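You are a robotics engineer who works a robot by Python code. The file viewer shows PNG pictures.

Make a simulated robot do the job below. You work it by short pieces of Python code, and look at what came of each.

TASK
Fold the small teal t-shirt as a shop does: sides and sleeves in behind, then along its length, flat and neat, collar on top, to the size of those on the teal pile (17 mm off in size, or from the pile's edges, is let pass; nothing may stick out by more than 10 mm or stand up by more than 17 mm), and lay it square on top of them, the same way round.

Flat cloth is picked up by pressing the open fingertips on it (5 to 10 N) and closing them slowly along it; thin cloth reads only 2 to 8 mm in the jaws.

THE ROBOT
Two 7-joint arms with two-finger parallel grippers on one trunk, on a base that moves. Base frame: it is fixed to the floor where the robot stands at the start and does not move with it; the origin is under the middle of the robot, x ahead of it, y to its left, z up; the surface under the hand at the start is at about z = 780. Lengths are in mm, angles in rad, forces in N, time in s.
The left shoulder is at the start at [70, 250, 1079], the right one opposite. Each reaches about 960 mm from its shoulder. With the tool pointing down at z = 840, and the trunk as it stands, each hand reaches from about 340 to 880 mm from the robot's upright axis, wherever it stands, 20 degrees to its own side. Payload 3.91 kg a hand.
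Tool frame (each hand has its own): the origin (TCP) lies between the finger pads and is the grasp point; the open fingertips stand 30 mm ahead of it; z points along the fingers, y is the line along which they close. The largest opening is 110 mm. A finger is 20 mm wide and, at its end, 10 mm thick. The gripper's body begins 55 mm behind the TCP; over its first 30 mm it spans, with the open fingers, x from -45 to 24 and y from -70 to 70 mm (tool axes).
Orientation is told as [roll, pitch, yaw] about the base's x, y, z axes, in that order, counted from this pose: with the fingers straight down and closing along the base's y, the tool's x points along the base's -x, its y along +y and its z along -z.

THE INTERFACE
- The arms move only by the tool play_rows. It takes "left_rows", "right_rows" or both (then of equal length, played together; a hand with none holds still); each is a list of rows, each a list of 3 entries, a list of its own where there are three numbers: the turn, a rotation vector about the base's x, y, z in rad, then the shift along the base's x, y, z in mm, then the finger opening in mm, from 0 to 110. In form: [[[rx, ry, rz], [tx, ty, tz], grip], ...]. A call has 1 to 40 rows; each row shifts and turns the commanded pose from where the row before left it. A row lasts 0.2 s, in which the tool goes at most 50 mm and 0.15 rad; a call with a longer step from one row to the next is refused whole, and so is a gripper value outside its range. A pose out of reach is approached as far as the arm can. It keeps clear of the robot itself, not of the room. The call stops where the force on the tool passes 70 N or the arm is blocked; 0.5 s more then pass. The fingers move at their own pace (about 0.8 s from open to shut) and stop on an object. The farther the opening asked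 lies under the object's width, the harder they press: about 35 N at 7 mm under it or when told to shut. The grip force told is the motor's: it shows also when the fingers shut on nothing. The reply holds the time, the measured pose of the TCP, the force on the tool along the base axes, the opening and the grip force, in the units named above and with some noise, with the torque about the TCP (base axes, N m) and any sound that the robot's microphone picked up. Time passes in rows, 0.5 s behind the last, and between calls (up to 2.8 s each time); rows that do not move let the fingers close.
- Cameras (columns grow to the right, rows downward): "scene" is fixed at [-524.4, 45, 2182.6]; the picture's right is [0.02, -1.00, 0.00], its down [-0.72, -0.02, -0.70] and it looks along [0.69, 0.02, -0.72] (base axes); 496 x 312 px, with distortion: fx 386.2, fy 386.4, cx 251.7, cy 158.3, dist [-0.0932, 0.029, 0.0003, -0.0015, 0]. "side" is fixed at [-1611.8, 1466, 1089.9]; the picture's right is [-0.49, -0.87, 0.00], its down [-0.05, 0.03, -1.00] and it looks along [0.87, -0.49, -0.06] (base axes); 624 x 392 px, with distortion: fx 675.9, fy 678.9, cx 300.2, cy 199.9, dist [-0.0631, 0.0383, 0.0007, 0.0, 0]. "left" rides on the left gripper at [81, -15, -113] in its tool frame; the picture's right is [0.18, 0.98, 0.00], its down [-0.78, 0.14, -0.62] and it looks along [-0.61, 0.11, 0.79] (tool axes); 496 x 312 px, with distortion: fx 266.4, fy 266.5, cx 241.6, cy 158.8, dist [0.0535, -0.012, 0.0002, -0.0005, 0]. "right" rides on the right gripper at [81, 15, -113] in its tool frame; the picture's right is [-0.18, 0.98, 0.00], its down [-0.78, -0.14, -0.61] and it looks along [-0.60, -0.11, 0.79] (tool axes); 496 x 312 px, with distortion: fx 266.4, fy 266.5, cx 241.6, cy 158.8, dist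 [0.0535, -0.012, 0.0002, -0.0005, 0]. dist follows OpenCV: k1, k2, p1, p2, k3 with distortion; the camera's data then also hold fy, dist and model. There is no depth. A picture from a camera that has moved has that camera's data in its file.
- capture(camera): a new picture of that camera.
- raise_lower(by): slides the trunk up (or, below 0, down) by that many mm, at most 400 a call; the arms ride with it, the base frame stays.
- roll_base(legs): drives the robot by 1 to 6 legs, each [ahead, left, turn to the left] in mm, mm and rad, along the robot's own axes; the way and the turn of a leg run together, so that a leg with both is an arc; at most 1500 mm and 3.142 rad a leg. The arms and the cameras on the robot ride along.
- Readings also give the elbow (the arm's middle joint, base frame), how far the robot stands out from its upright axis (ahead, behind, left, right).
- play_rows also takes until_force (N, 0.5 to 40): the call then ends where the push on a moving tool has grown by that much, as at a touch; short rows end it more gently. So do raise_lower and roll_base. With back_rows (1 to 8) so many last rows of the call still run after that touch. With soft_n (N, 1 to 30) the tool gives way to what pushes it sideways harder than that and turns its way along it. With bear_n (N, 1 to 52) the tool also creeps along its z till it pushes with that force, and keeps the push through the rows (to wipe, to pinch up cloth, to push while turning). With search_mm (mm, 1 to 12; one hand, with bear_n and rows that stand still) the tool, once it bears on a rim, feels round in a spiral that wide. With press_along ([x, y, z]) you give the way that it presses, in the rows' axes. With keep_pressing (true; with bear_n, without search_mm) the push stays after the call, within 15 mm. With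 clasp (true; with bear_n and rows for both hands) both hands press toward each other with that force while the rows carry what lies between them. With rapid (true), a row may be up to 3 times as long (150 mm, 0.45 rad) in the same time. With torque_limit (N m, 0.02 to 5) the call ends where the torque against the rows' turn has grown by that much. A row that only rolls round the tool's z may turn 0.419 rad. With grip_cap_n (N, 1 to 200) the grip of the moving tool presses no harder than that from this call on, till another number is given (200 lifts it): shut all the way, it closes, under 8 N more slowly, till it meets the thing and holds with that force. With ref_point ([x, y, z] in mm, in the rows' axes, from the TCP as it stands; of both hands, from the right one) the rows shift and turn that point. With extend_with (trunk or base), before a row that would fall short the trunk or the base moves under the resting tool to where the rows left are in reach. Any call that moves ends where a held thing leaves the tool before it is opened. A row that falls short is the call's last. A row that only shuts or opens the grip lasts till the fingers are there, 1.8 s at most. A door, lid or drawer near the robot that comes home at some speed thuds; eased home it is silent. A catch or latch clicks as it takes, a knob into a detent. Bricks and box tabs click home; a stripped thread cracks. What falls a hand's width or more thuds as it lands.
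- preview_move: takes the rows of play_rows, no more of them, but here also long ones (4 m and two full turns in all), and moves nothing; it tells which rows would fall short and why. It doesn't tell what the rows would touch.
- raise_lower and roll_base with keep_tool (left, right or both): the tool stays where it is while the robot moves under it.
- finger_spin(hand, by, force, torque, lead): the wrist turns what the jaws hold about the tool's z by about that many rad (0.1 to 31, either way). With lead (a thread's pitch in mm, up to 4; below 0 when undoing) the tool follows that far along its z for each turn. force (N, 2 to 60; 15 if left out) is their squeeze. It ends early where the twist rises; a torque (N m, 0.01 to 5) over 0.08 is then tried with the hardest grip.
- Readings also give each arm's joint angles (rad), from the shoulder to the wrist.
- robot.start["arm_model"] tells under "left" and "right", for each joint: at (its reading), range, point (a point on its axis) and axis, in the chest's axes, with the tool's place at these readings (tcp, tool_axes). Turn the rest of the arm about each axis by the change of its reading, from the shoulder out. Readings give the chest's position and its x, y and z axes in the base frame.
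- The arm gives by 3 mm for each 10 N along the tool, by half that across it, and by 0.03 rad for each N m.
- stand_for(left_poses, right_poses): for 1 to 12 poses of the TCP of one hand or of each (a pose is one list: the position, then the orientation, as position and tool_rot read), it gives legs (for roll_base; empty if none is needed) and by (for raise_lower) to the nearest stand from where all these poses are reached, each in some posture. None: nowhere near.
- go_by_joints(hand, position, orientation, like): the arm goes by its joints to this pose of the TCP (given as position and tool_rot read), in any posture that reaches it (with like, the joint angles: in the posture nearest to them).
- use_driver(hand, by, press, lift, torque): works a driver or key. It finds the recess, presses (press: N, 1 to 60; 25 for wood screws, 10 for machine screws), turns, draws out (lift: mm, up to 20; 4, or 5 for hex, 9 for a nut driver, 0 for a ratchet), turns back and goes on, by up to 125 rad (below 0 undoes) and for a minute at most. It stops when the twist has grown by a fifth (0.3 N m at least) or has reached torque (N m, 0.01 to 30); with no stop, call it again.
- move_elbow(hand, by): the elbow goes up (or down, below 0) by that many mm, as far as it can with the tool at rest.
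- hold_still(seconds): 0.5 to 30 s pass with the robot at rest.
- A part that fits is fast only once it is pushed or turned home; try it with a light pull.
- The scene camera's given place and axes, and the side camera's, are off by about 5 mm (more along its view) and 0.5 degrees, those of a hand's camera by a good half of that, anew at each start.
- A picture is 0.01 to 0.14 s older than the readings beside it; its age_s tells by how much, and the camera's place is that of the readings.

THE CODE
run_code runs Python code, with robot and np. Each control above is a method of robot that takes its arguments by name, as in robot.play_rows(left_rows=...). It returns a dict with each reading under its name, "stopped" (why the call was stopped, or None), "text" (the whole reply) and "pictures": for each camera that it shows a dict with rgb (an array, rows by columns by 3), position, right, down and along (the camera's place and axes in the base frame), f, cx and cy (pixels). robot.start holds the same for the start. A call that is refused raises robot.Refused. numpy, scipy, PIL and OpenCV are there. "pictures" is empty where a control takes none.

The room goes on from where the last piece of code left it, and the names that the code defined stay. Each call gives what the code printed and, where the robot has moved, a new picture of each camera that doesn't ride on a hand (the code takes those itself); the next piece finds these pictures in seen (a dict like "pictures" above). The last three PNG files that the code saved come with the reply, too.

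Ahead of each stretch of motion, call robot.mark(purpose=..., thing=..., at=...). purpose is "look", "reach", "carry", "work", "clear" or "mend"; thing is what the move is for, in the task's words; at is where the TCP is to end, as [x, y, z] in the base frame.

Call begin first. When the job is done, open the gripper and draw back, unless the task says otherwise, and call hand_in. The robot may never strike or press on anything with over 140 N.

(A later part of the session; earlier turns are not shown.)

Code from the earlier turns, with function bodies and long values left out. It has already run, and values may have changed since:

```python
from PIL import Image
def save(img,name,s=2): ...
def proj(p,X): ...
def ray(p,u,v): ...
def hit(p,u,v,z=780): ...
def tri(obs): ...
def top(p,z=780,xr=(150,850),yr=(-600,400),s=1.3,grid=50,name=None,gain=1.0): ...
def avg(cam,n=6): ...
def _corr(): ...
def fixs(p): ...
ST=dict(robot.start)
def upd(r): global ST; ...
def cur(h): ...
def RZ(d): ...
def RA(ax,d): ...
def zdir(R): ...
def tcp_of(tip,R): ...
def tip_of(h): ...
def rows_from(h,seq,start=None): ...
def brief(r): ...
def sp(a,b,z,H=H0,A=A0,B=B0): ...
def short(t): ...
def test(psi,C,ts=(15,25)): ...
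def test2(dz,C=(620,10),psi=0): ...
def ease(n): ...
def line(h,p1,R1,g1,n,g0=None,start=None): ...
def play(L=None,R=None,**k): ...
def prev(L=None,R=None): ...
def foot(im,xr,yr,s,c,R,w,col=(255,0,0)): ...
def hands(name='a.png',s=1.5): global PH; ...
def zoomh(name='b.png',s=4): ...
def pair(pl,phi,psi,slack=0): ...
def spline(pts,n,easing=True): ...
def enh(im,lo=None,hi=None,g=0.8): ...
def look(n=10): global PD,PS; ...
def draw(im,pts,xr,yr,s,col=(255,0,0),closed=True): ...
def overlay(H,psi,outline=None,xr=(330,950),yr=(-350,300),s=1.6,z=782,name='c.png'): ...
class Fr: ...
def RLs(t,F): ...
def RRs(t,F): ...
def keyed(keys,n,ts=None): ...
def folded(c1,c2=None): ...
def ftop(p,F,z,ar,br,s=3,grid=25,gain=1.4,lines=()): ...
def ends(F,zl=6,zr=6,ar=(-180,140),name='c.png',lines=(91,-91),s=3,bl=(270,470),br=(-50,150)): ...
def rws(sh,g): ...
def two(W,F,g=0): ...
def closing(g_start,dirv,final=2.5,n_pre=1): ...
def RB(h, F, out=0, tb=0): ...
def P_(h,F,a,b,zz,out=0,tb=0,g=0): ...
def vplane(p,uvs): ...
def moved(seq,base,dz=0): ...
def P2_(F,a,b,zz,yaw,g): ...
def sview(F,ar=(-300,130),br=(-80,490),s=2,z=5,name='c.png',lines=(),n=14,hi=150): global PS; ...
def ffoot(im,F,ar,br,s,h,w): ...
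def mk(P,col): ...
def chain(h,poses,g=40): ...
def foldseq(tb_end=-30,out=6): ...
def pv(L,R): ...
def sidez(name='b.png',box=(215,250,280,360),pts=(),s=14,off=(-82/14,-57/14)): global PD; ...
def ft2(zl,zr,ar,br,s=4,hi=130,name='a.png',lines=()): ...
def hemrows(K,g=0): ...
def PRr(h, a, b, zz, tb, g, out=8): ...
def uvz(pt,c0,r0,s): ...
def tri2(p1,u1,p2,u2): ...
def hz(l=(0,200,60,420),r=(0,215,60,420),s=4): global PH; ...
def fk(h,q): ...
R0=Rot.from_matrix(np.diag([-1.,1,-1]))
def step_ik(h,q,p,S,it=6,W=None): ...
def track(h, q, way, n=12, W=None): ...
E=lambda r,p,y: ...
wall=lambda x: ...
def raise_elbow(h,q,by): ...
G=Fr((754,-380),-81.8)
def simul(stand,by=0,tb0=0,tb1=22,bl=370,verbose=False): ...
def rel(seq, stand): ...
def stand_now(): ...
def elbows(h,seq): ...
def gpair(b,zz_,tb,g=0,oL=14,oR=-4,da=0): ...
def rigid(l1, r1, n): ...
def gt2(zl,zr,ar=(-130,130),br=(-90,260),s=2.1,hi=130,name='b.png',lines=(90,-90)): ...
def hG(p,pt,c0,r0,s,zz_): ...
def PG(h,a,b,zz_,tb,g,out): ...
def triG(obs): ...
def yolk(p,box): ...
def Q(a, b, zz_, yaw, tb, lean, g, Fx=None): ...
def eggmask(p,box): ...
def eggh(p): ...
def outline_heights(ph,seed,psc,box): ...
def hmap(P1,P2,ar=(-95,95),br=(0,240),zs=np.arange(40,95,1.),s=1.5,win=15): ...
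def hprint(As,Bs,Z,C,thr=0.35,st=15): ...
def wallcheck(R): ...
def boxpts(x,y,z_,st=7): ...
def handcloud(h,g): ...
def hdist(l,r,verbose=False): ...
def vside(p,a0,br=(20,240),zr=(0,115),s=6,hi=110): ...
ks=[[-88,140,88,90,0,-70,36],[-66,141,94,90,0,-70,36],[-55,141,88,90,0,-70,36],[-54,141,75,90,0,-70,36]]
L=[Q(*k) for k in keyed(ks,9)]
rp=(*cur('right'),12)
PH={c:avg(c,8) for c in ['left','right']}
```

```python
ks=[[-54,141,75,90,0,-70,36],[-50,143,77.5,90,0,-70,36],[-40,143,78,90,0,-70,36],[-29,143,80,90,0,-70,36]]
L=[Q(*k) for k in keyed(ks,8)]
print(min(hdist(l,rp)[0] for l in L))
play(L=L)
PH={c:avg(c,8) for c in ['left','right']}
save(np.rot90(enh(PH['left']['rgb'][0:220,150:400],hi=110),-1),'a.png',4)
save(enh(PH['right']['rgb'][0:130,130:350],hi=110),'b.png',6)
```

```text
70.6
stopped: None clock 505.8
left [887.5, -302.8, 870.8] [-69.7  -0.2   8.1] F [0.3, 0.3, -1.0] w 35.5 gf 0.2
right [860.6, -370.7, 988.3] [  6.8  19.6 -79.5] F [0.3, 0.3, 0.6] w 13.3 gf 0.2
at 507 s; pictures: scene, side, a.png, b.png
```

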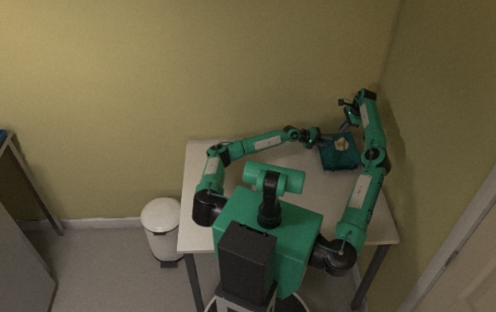

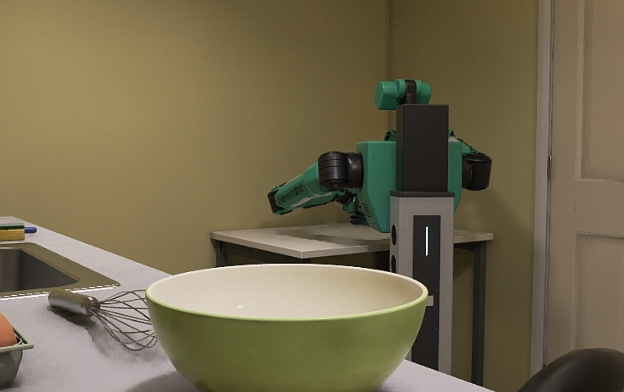

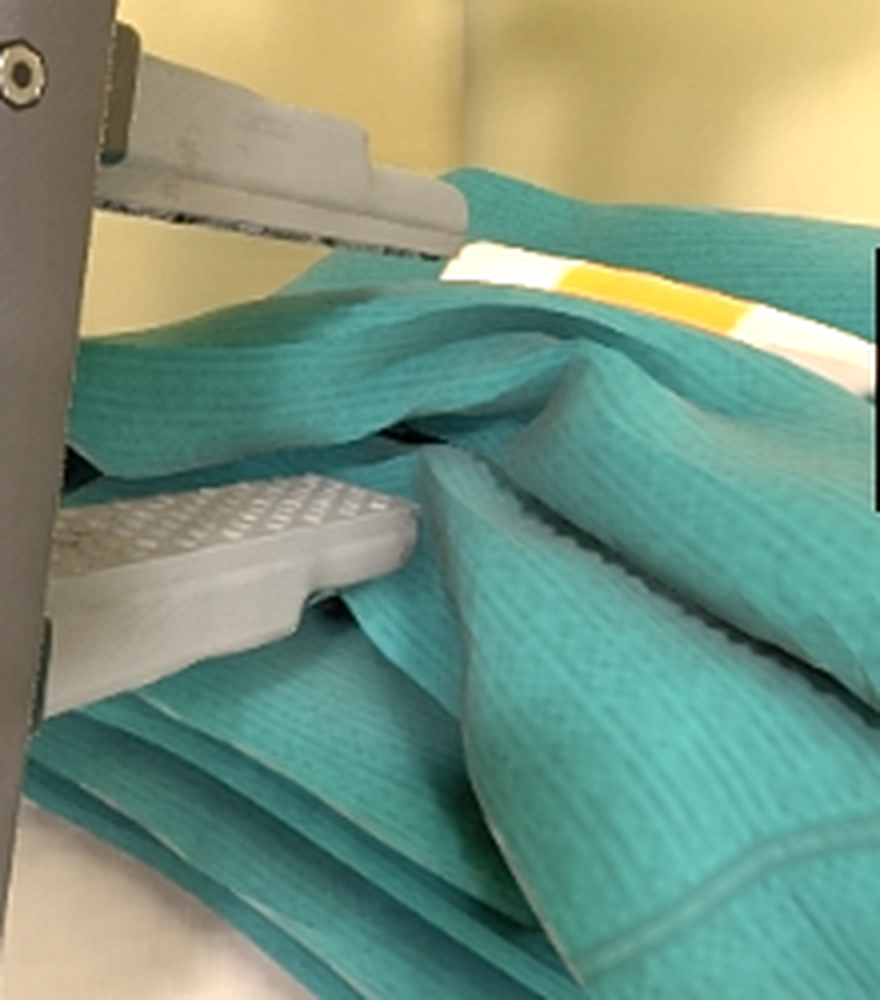

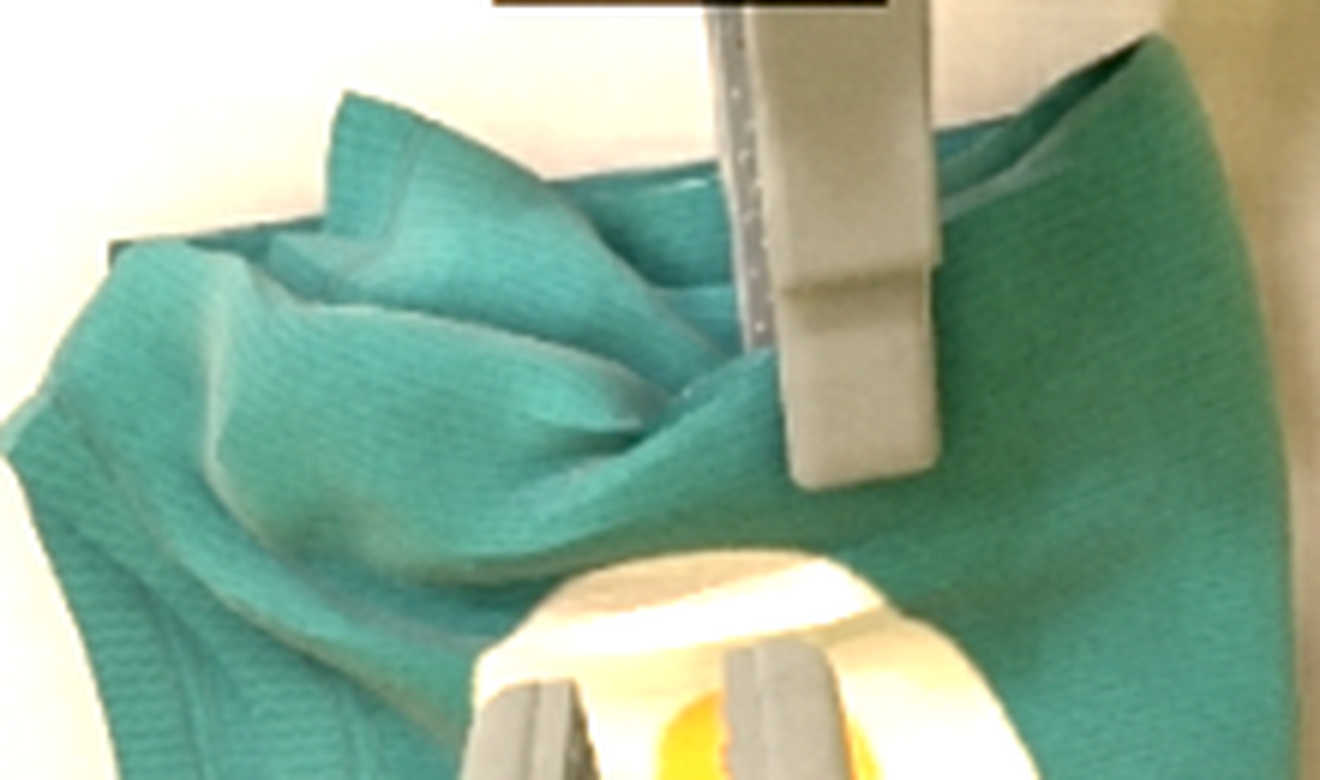

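```python
L=[Q(-29+3*i/6,143,80+0*i,90,0,-70,g) for i,g in enumerate([32,27,22,17,12,6,0])]+[Q(-26,143,80,90,0,-70,0)]*3
play(L=L)
PH={c:avg(c,8) for c in ['left','right']}
save(np.rot90(enh(PH['left']['rgb'][0:220,150:400],hi=110),-1),'a.png',4)
save(enh(PH['right']['rgb'][0:130,130:350],hi=110),'b.png',6)
```

```text
stopped: None clock 514.8
left [888.3, -305.4, 869.6] [-70.5  -0.2   8.3] F [0.7, 0.3, -0.8] w 4.1 gf 35.4
right [860.6, -370.6, 988.3] [  6.8  19.6 -79.5] F [0.3, 0.2, 0.5] w 13.3 gf 0.1
at 515 s; pictures: scene, side, a.png, b.png
```

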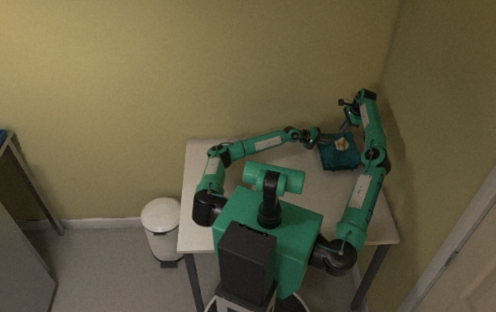

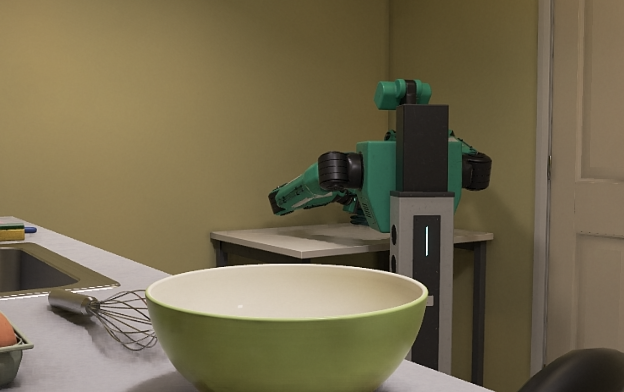

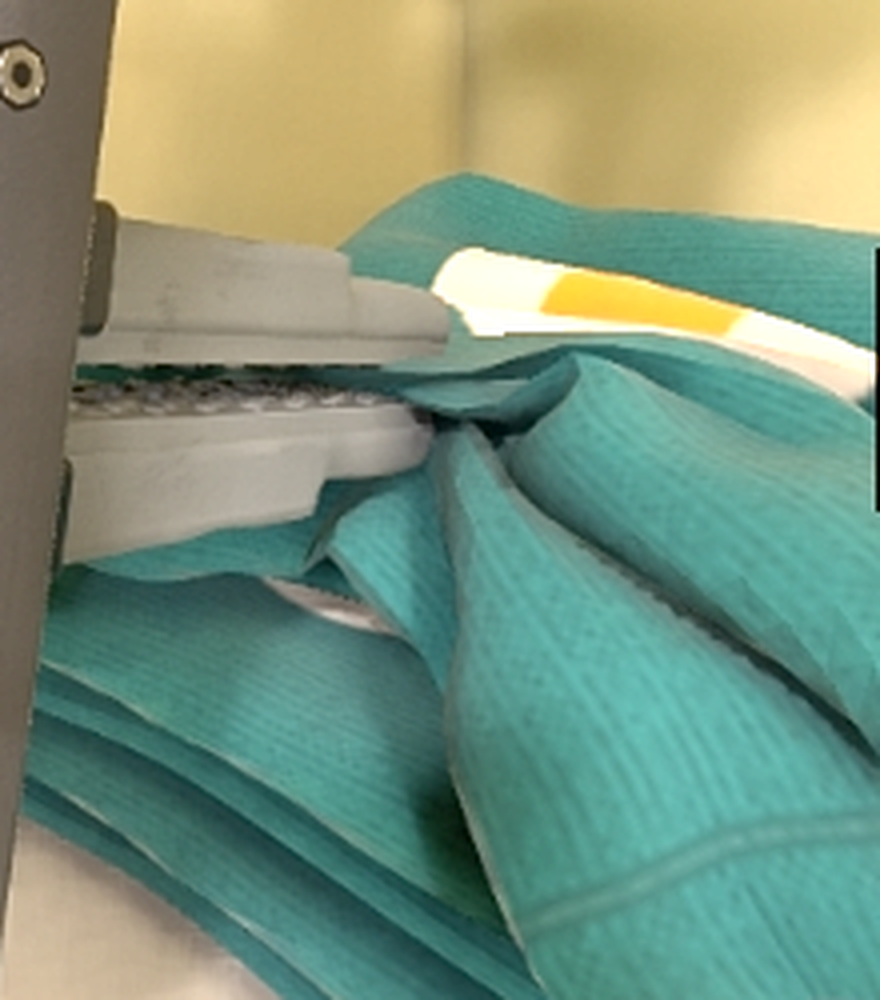

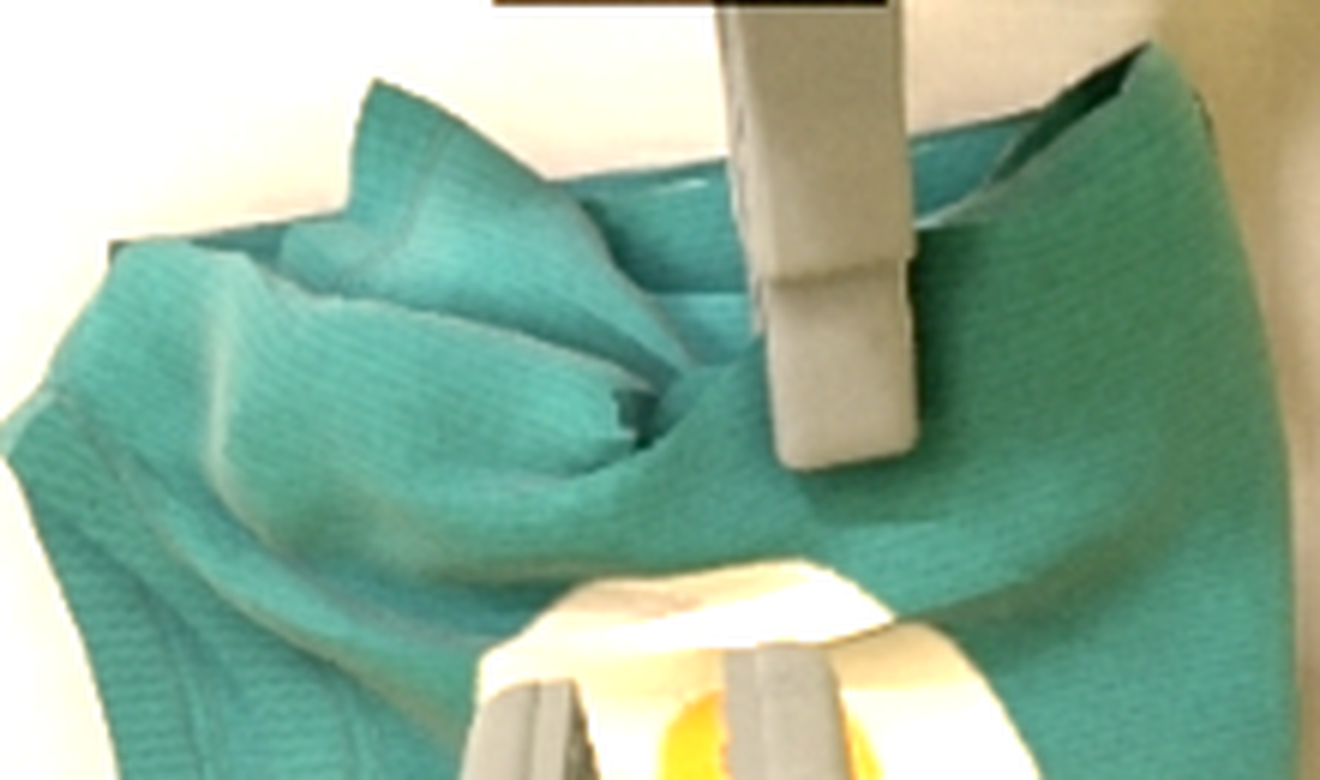

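```python
ks=[[-26,143,80,90,0,-70,0],[-36,154,82,90,0,-70,0],[-48,170,81,90,0,-70,0]]
L=[Q(*k) for k in keyed(ks,9)]
print(min(hdist(l,rp)[0] for l in L))
robot.mark(purpose='mend',thing='small teal t-shirt',at=Q(-55,186,68,90,0,-70,0)[0].tolist())
play(L=L); print(ST['left_elbow'])
PH={c:avg(c,8) for c in ['left','right']}
save(np.rot90(enh(PH['left']['rgb'][0:220,150:400],hi=110),-1),'a.png',4)
save(enh(PH['right']['rgb'][0:200,80:400],hi=110),'b.png',4)
q=dict(PH['right']); q['rgb']=enh(q['rgb'],hi=110); Image.fromarray(ftop(q,G,62,(-110,110),(-10,250),3.5,gain=1,lines=(-81,99))).save('c.png')
```

```text
69.3
stopped: None clock 517.3
left [911.7, -280.8, 871.5] [-69.9   0.2   8.3] F [0.3, -0.4, -0.9] w 4.1 gf 35.2
right [860.6, -370.7, 988.3] [  6.8  19.6 -79.5] F [0.3, 0.1, 0.4] w 13.3 gf 0.1
[707.0, 223.1, 915.0]
at 521 s; pictures: scene, side, a.png, b.png, c.png
```

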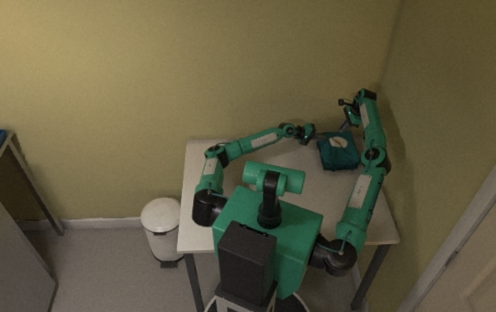

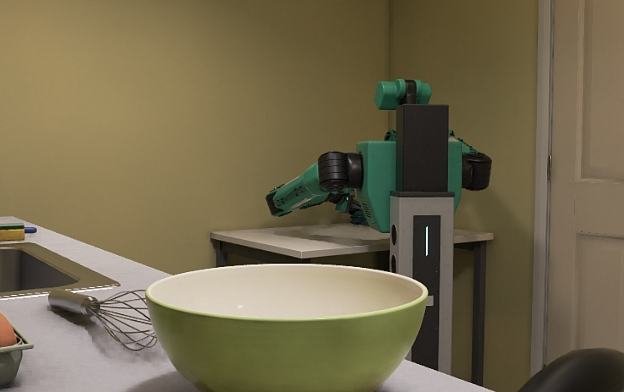

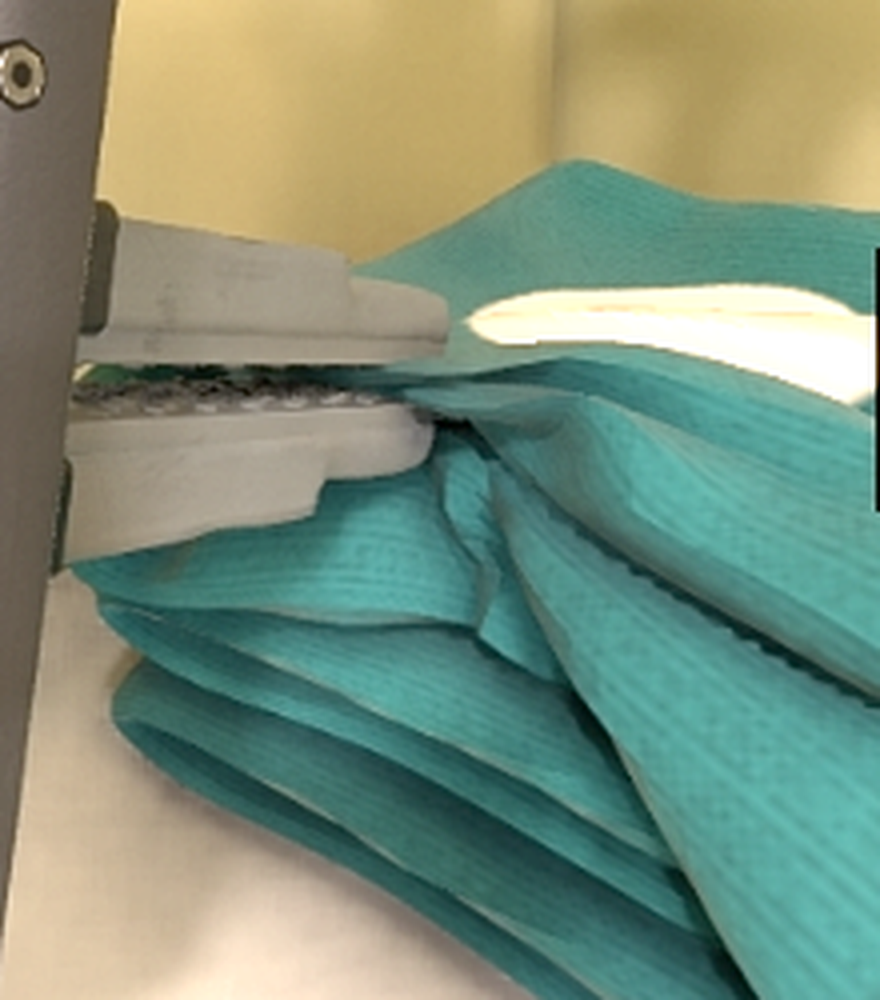

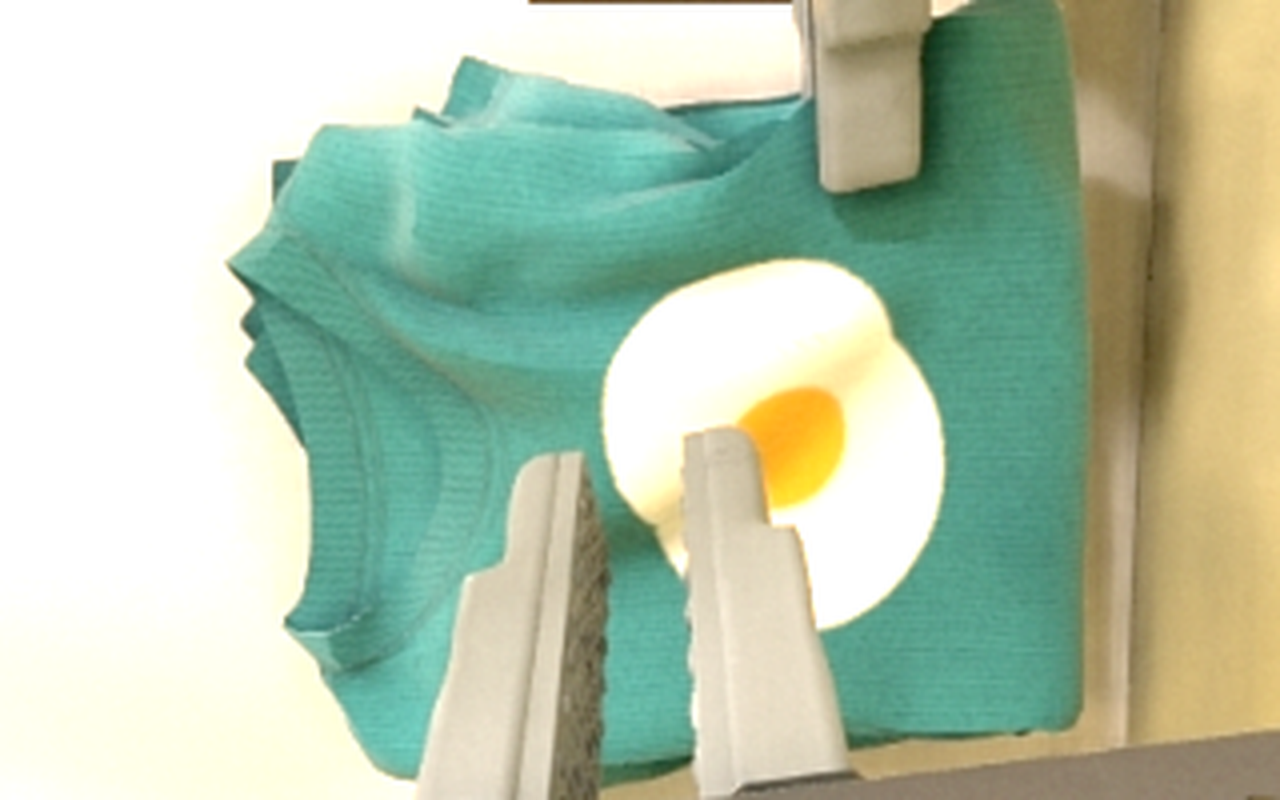

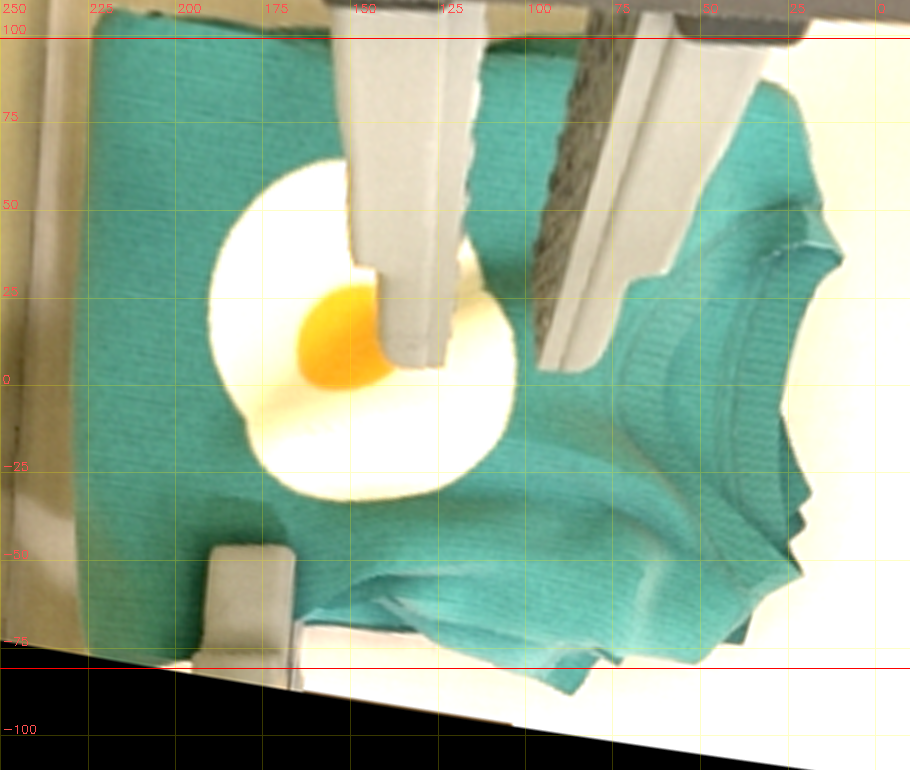

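```python
ks=[[-48,170,81,90,0,-70,0],[-50,168,74,90,0,-70,0],[-51,167,69,90,0,-70,0]]
L=[Q(*k) for k in keyed(ks,4)]
L+=[Q(-51+.34*(g-4)*.35,167,69+.94*(g-4)*.35,90,0,-70,g) for g in (13,22,28)]
ks=[[-48,167,77,90,0,-70,28],[-72,167,80,90,0,-70,28],[-98,160,82,90,0,-70,28],[-116,125,76,90,0,-70,30],[-116,92,68,90,0,-70,32]]
L+=[Q(*k) for k in keyed(ks,14)]
print(min(hdist(l,rp)[0] for l in L)); assert prev(L=L)
robot.mark(purpose='mend',thing='small teal t-shirt',at=L[-1][0].tolist())
play(L=L); print(ST['left_elbow'])
PH={c:avg(c,8) for c in ['left','right']}
save(np.rot90(enh(PH['left']['rgb'][0:220,150:400],hi=110),-1),'a.png',4)
q=dict(PH['right']); q['rgb']=enh(q['rgb'],hi=110); Image.fromarray(ftop(q,G,58,(-110,110),(-10,250),3.5,gain=1,lines=(-81,99))).save('c.png')
sidez('b.png',box=(195,240,335,385),s=18)
```

```text
87.9
every row is in reach
stopped: None clock 525.1
left [824.4, -223.8, 858.5] [-70.    0.2   8.3] F [0.5, 0.1, -0.5] w 31.4 gf 0.1
right [860.6, -370.3, 988.3] [  6.8  19.6 -79.5] F [0.3, 0.1, 0.4] w 13.3 gf 0.0
[698.1, 311.9, 922.1]
at 525 s; pictures: scene, side, a.png, c.png, b.png
```

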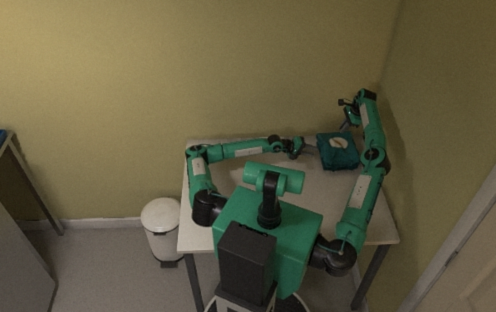

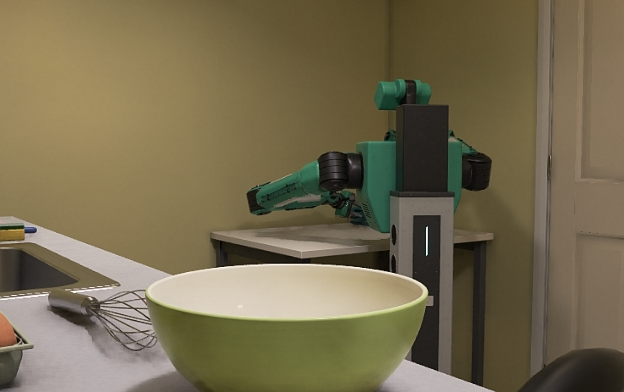

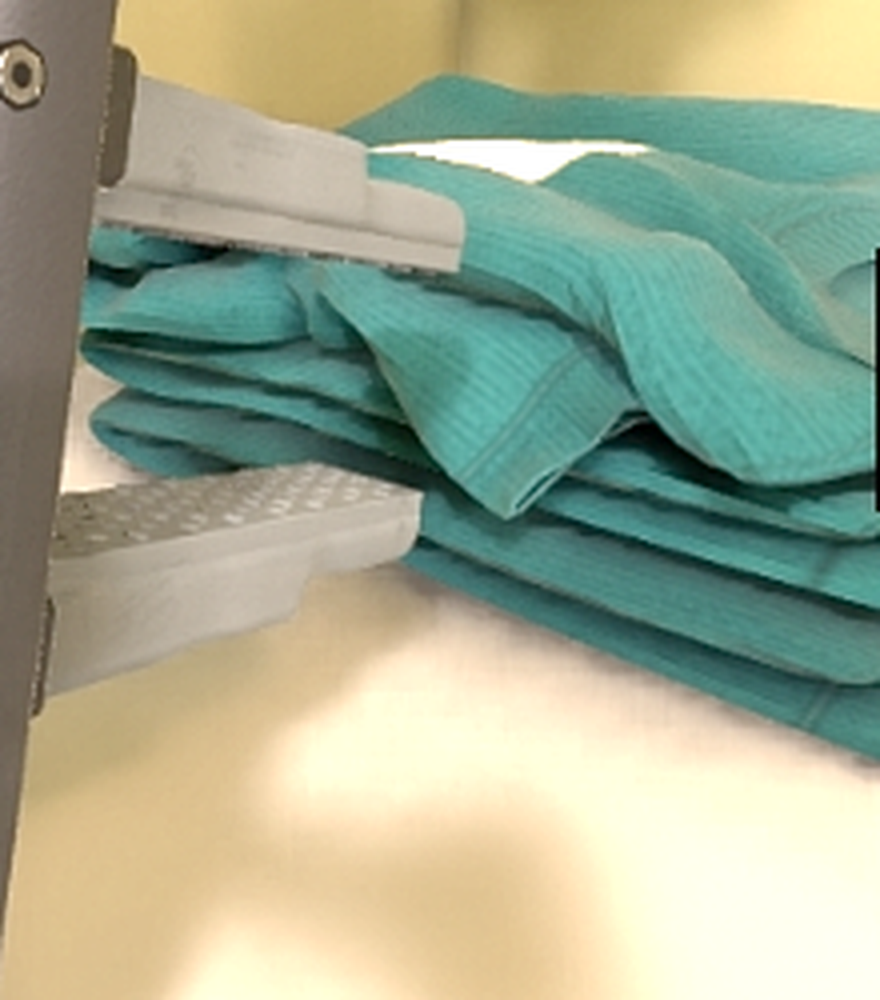

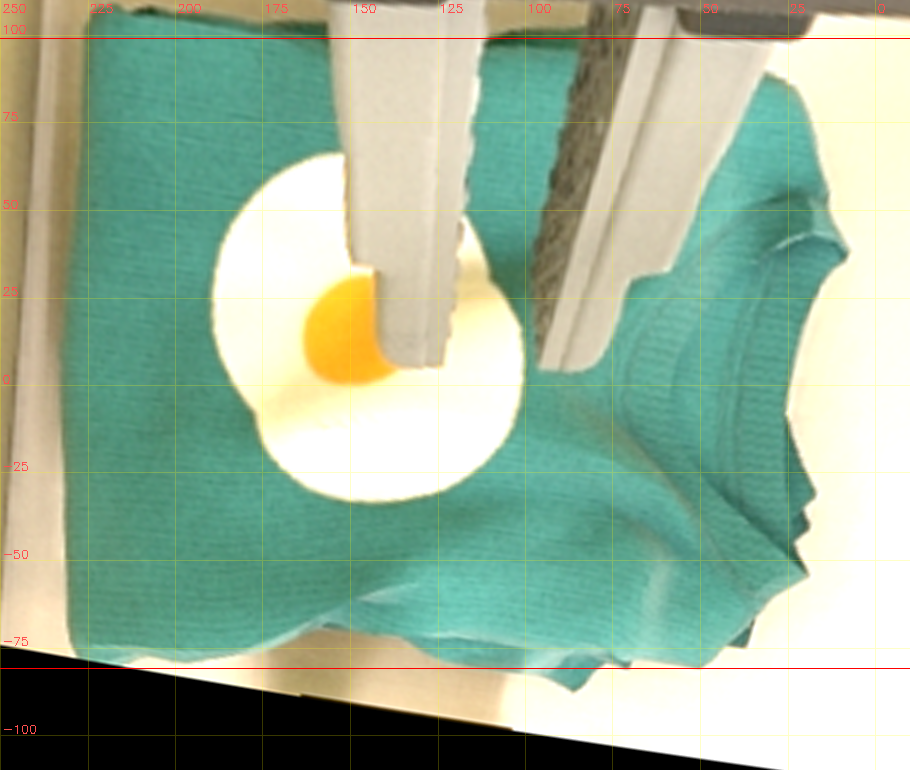

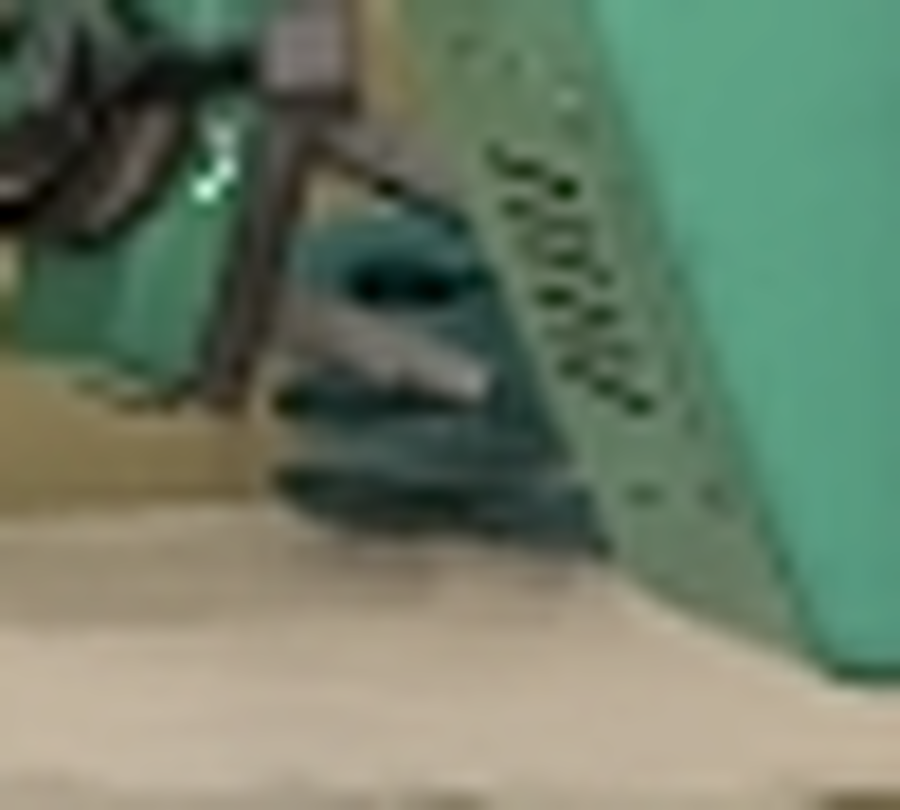

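```python
def unrot(pt,r1=220,c0=150,s=4): return (c0+(pt[1]+.5)/s-.5, r1-1-((pt[0]+.5)/s-.5))
def fromtop(p,a,b,z): return tuple(proj(p,G.p(a,b,z)))
for nm,pl,(a,b) in [('hem corner',(510,520),(-87.3,86)),('shoulder corner',(745,483),(-80,50)),('hem edge in',(645,412),(-80,70))]:
    X,e=tri([(PH['left'],*unrot(pl)),(PH['right'],*fromtop(PH['right'],a,b,58))]); print(nm,G.ab(X),np.round(e,1).tolist())
print(G.ab(PH['left']['position']))
Image.fromarray(vside(PH['left'],-78,br=(22,200),zr=(2,100),s=8)).save('a.png')
```

```text
hem corner [-92.5  83.7  30.8] [[-0.0, 0.5], [-0.3, 0.2]]
shoulder corner [-82.7  47.9  43.7] [[0.0, -1.4], [0.7, -0.4]]
hem edge in [-80.6  67.3  50.8] [[-0.0, 3.0], [-1.6, 1.0]]
[-245.6   10.6  130.4]
at 525 s; pictures: a.png
```

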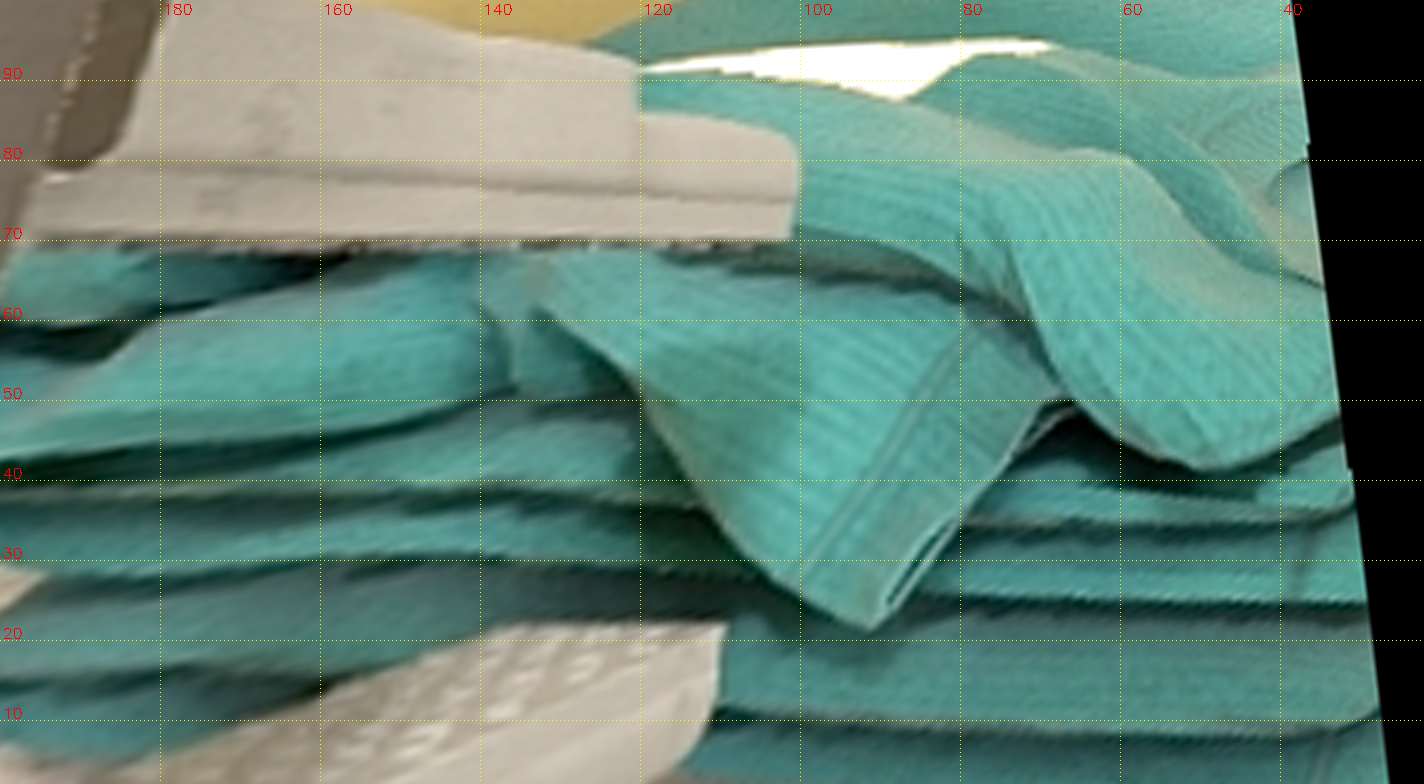

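```python
def lowest(h,p):
    return min(float((p[0]+(p[1]*R0).apply(v))[:,2].min()-780) for v in handcloud(h,p[2]).values())
ks=[[-116,92,68,90,0,-70,32],[-113,91,50,90,0,-62,27],[-101,90,38,90,0,-59,24],[-84,90,36.5,90,0,-59,24]]
L=[Q(*k) for k in keyed(ks,10)]
print([round(lowest('left',l)) for l in L]); assert prev(L=L)
robot.mark(purpose='reach',thing='small teal t-shirt',at=L[-1][0].tolist())
play(L=L); print(ST['left_elbow'])
PH={c:avg(c,8) for c in ['left','right']}
save(np.rot90(enh(PH['left']['rgb'][0:220,150:400],hi=110),-1),'a.png',4)
save(enh(PH['right']['rgb'][0:130,110:330],hi=110),'b.png',5)
```

```text
[31, 30, 27, 23, 18, 14, 13, 13, 13, 12]
every row is in reach
stopped: None clock 527.4
left [827.5, -259.3, 832.1] [-58.8  -0.2   8.1] F [0.2, 0.5, -1.1] w 25.5 gf 0.0
right [860.6, -370.6, 988.3] [  6.8  19.6 -79.5] F [0.3, 0.1, 0.4] w 13.3 gf 0.0
[712.0, 263.2, 940.0]
at 527 s; pictures: scene, side, a.png, b.png
```

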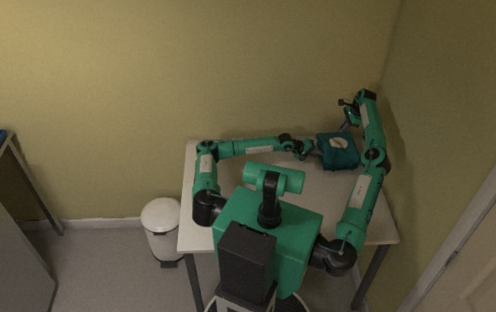

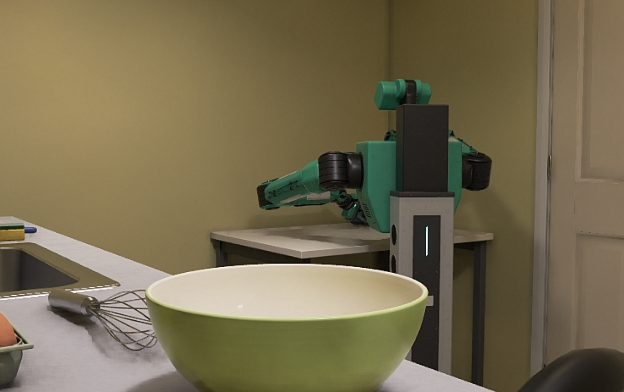

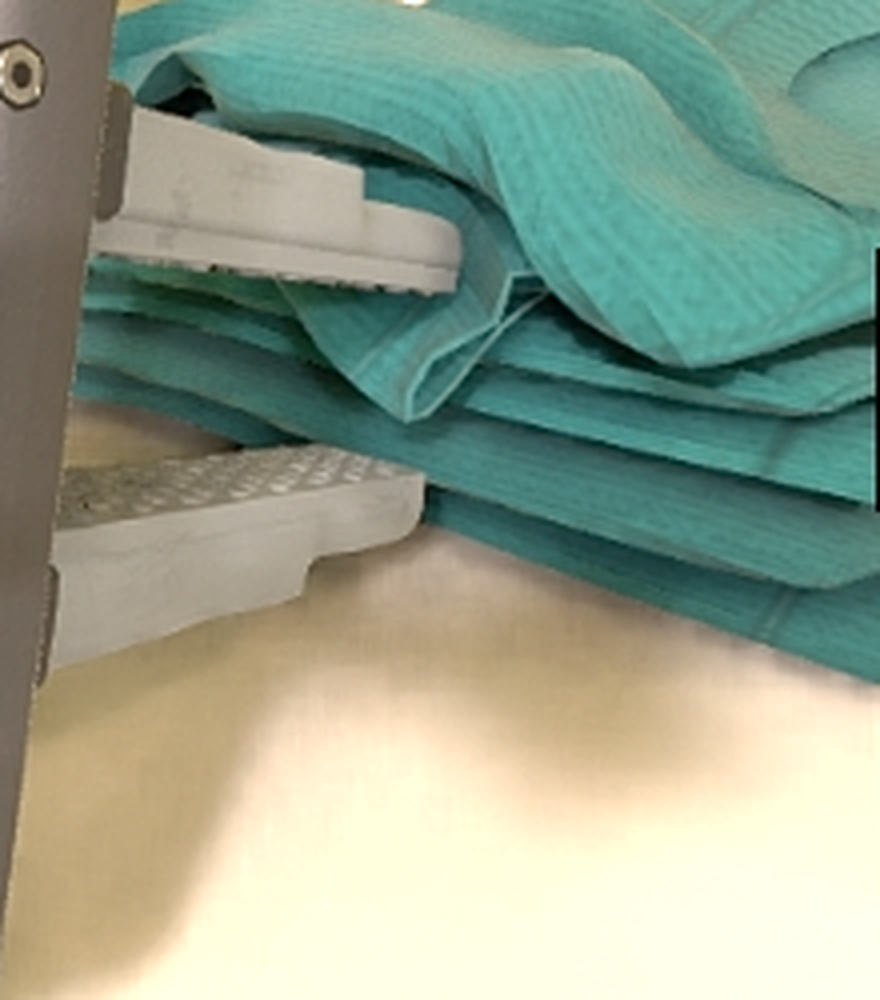

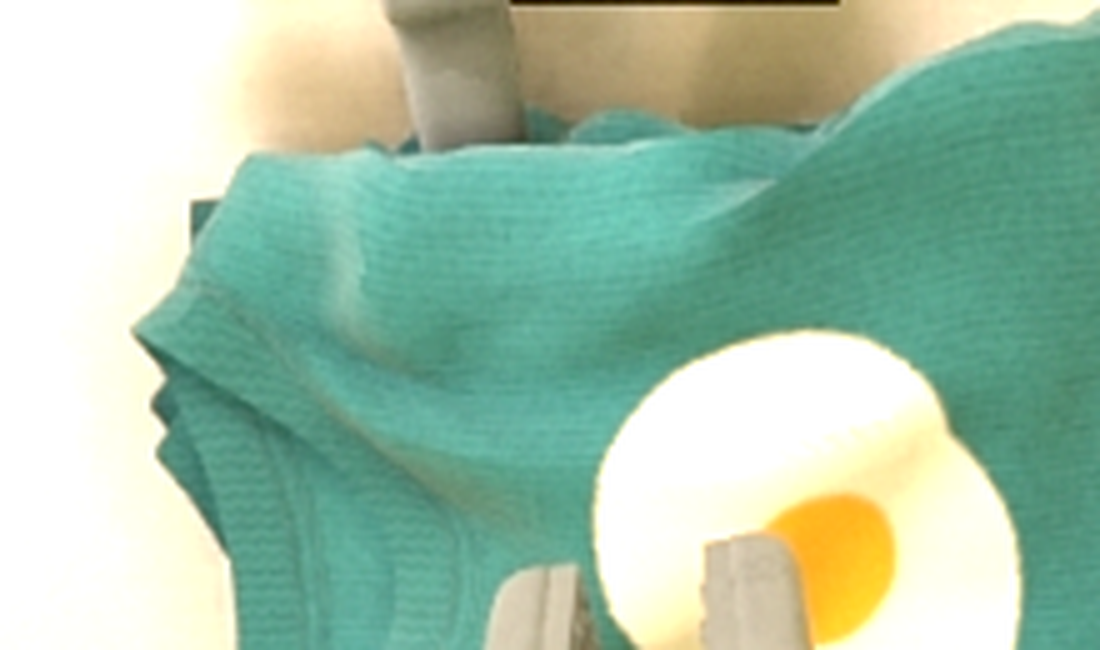

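```python
gs=[21,17,13,9,5,0]
L=[Q(-84+6*(i+1)/6,90,36.5+9.5*(i+1)/6,90,0,-59,g) for i,g in enumerate(gs)]+[Q(-78,90,46,90,0,-59,0)]*3
play(L=L)
PH={c:avg(c,6) for c in ['left','right']}
save(np.rot90(enh(PH['left']['rgb'][0:220,150:400],hi=110),-1),'a.png',4)
```

```text
stopped: None clock 529.3
left [828.0, -264.6, 842.1] [-59.1   0.1   8. ] F [0.7, 0.4, -0.8] w 1.9 gf 13.3
right [860.6, -370.5, 988.3] [  6.8  19.6 -79.5] F [0.2, 0.1, 0.6] w 13.3 gf 0.1
at 529 s; pictures: scene, side, a.png
```

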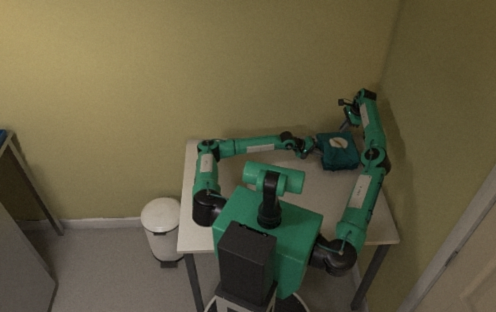

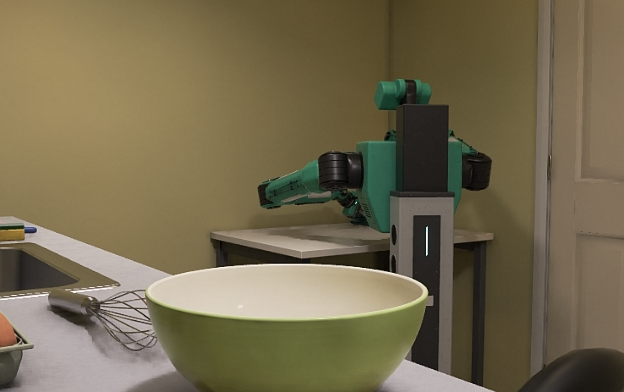

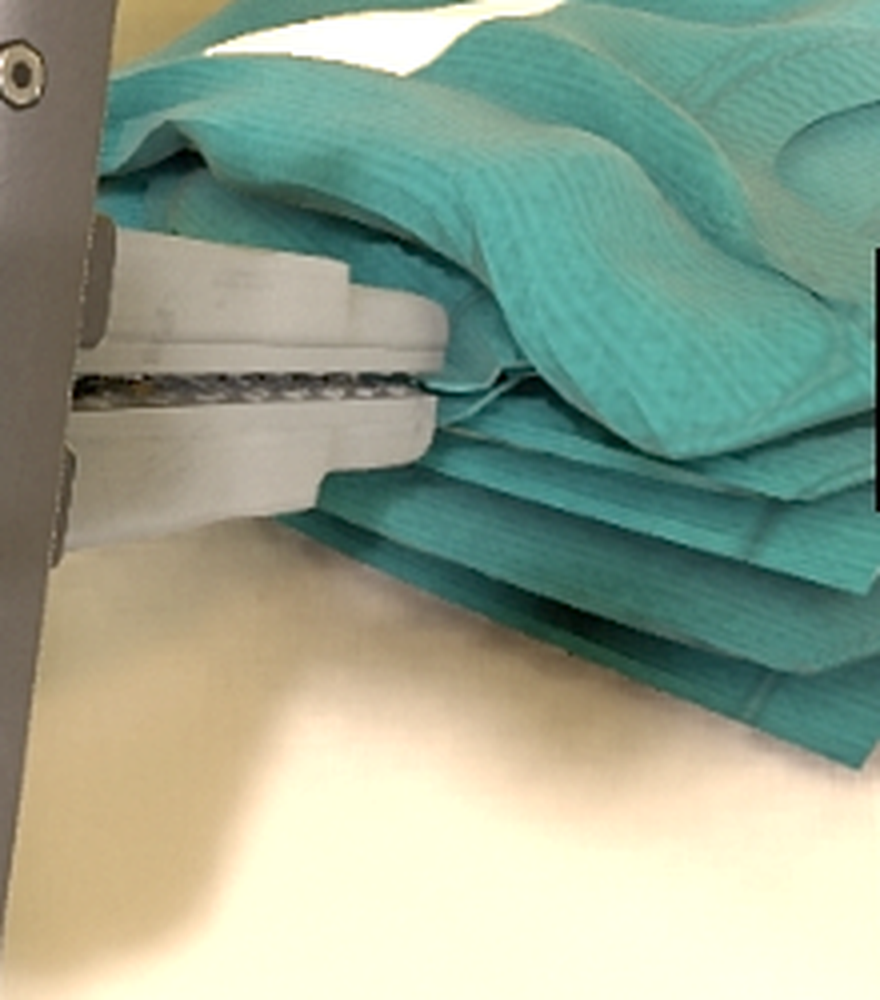

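```python
ks=[[-78,90,46,90,0,-59,0],[-78,80,50,90,0,-61,0],[-75,63,52,90,0,-63,0]]
L=[Q(*k) for k in keyed(ks,9)]
robot.mark(purpose='mend',thing='small teal t-shirt',at=L[-1][0].tolist())
play(L=L)
PH={c:avg(c,8) for c in ['left','right']}
save(np.rot90(enh(PH['left']['rgb'][0:220,150:400],hi=110),-1),'a.png',4)
q=dict(PH['right']); q['rgb']=enh(q['rgb'],hi=110); Image.fromarray(ftop(q,G,58,(-110,110),(-10,250),3.5,gain=1,lines=(-81,99))).save('c.png')
sidez('b.png',box=(195,240,335,385),s=18)
```

```text
stopped: None clock 531.4
left [802.1, -269.6, 844.7] [-62.7   0.1   8.4] F [0.5, 0.2, -1.1] w 1.9 gf 13.1
right [860.6, -370.5, 988.3] [  6.8  19.6 -79.5] F [0.2, 0.1, 0.5] w 13.3 gf 0.1
at 532 s; pictures: scene, side, a.png, c.png, b.png
```

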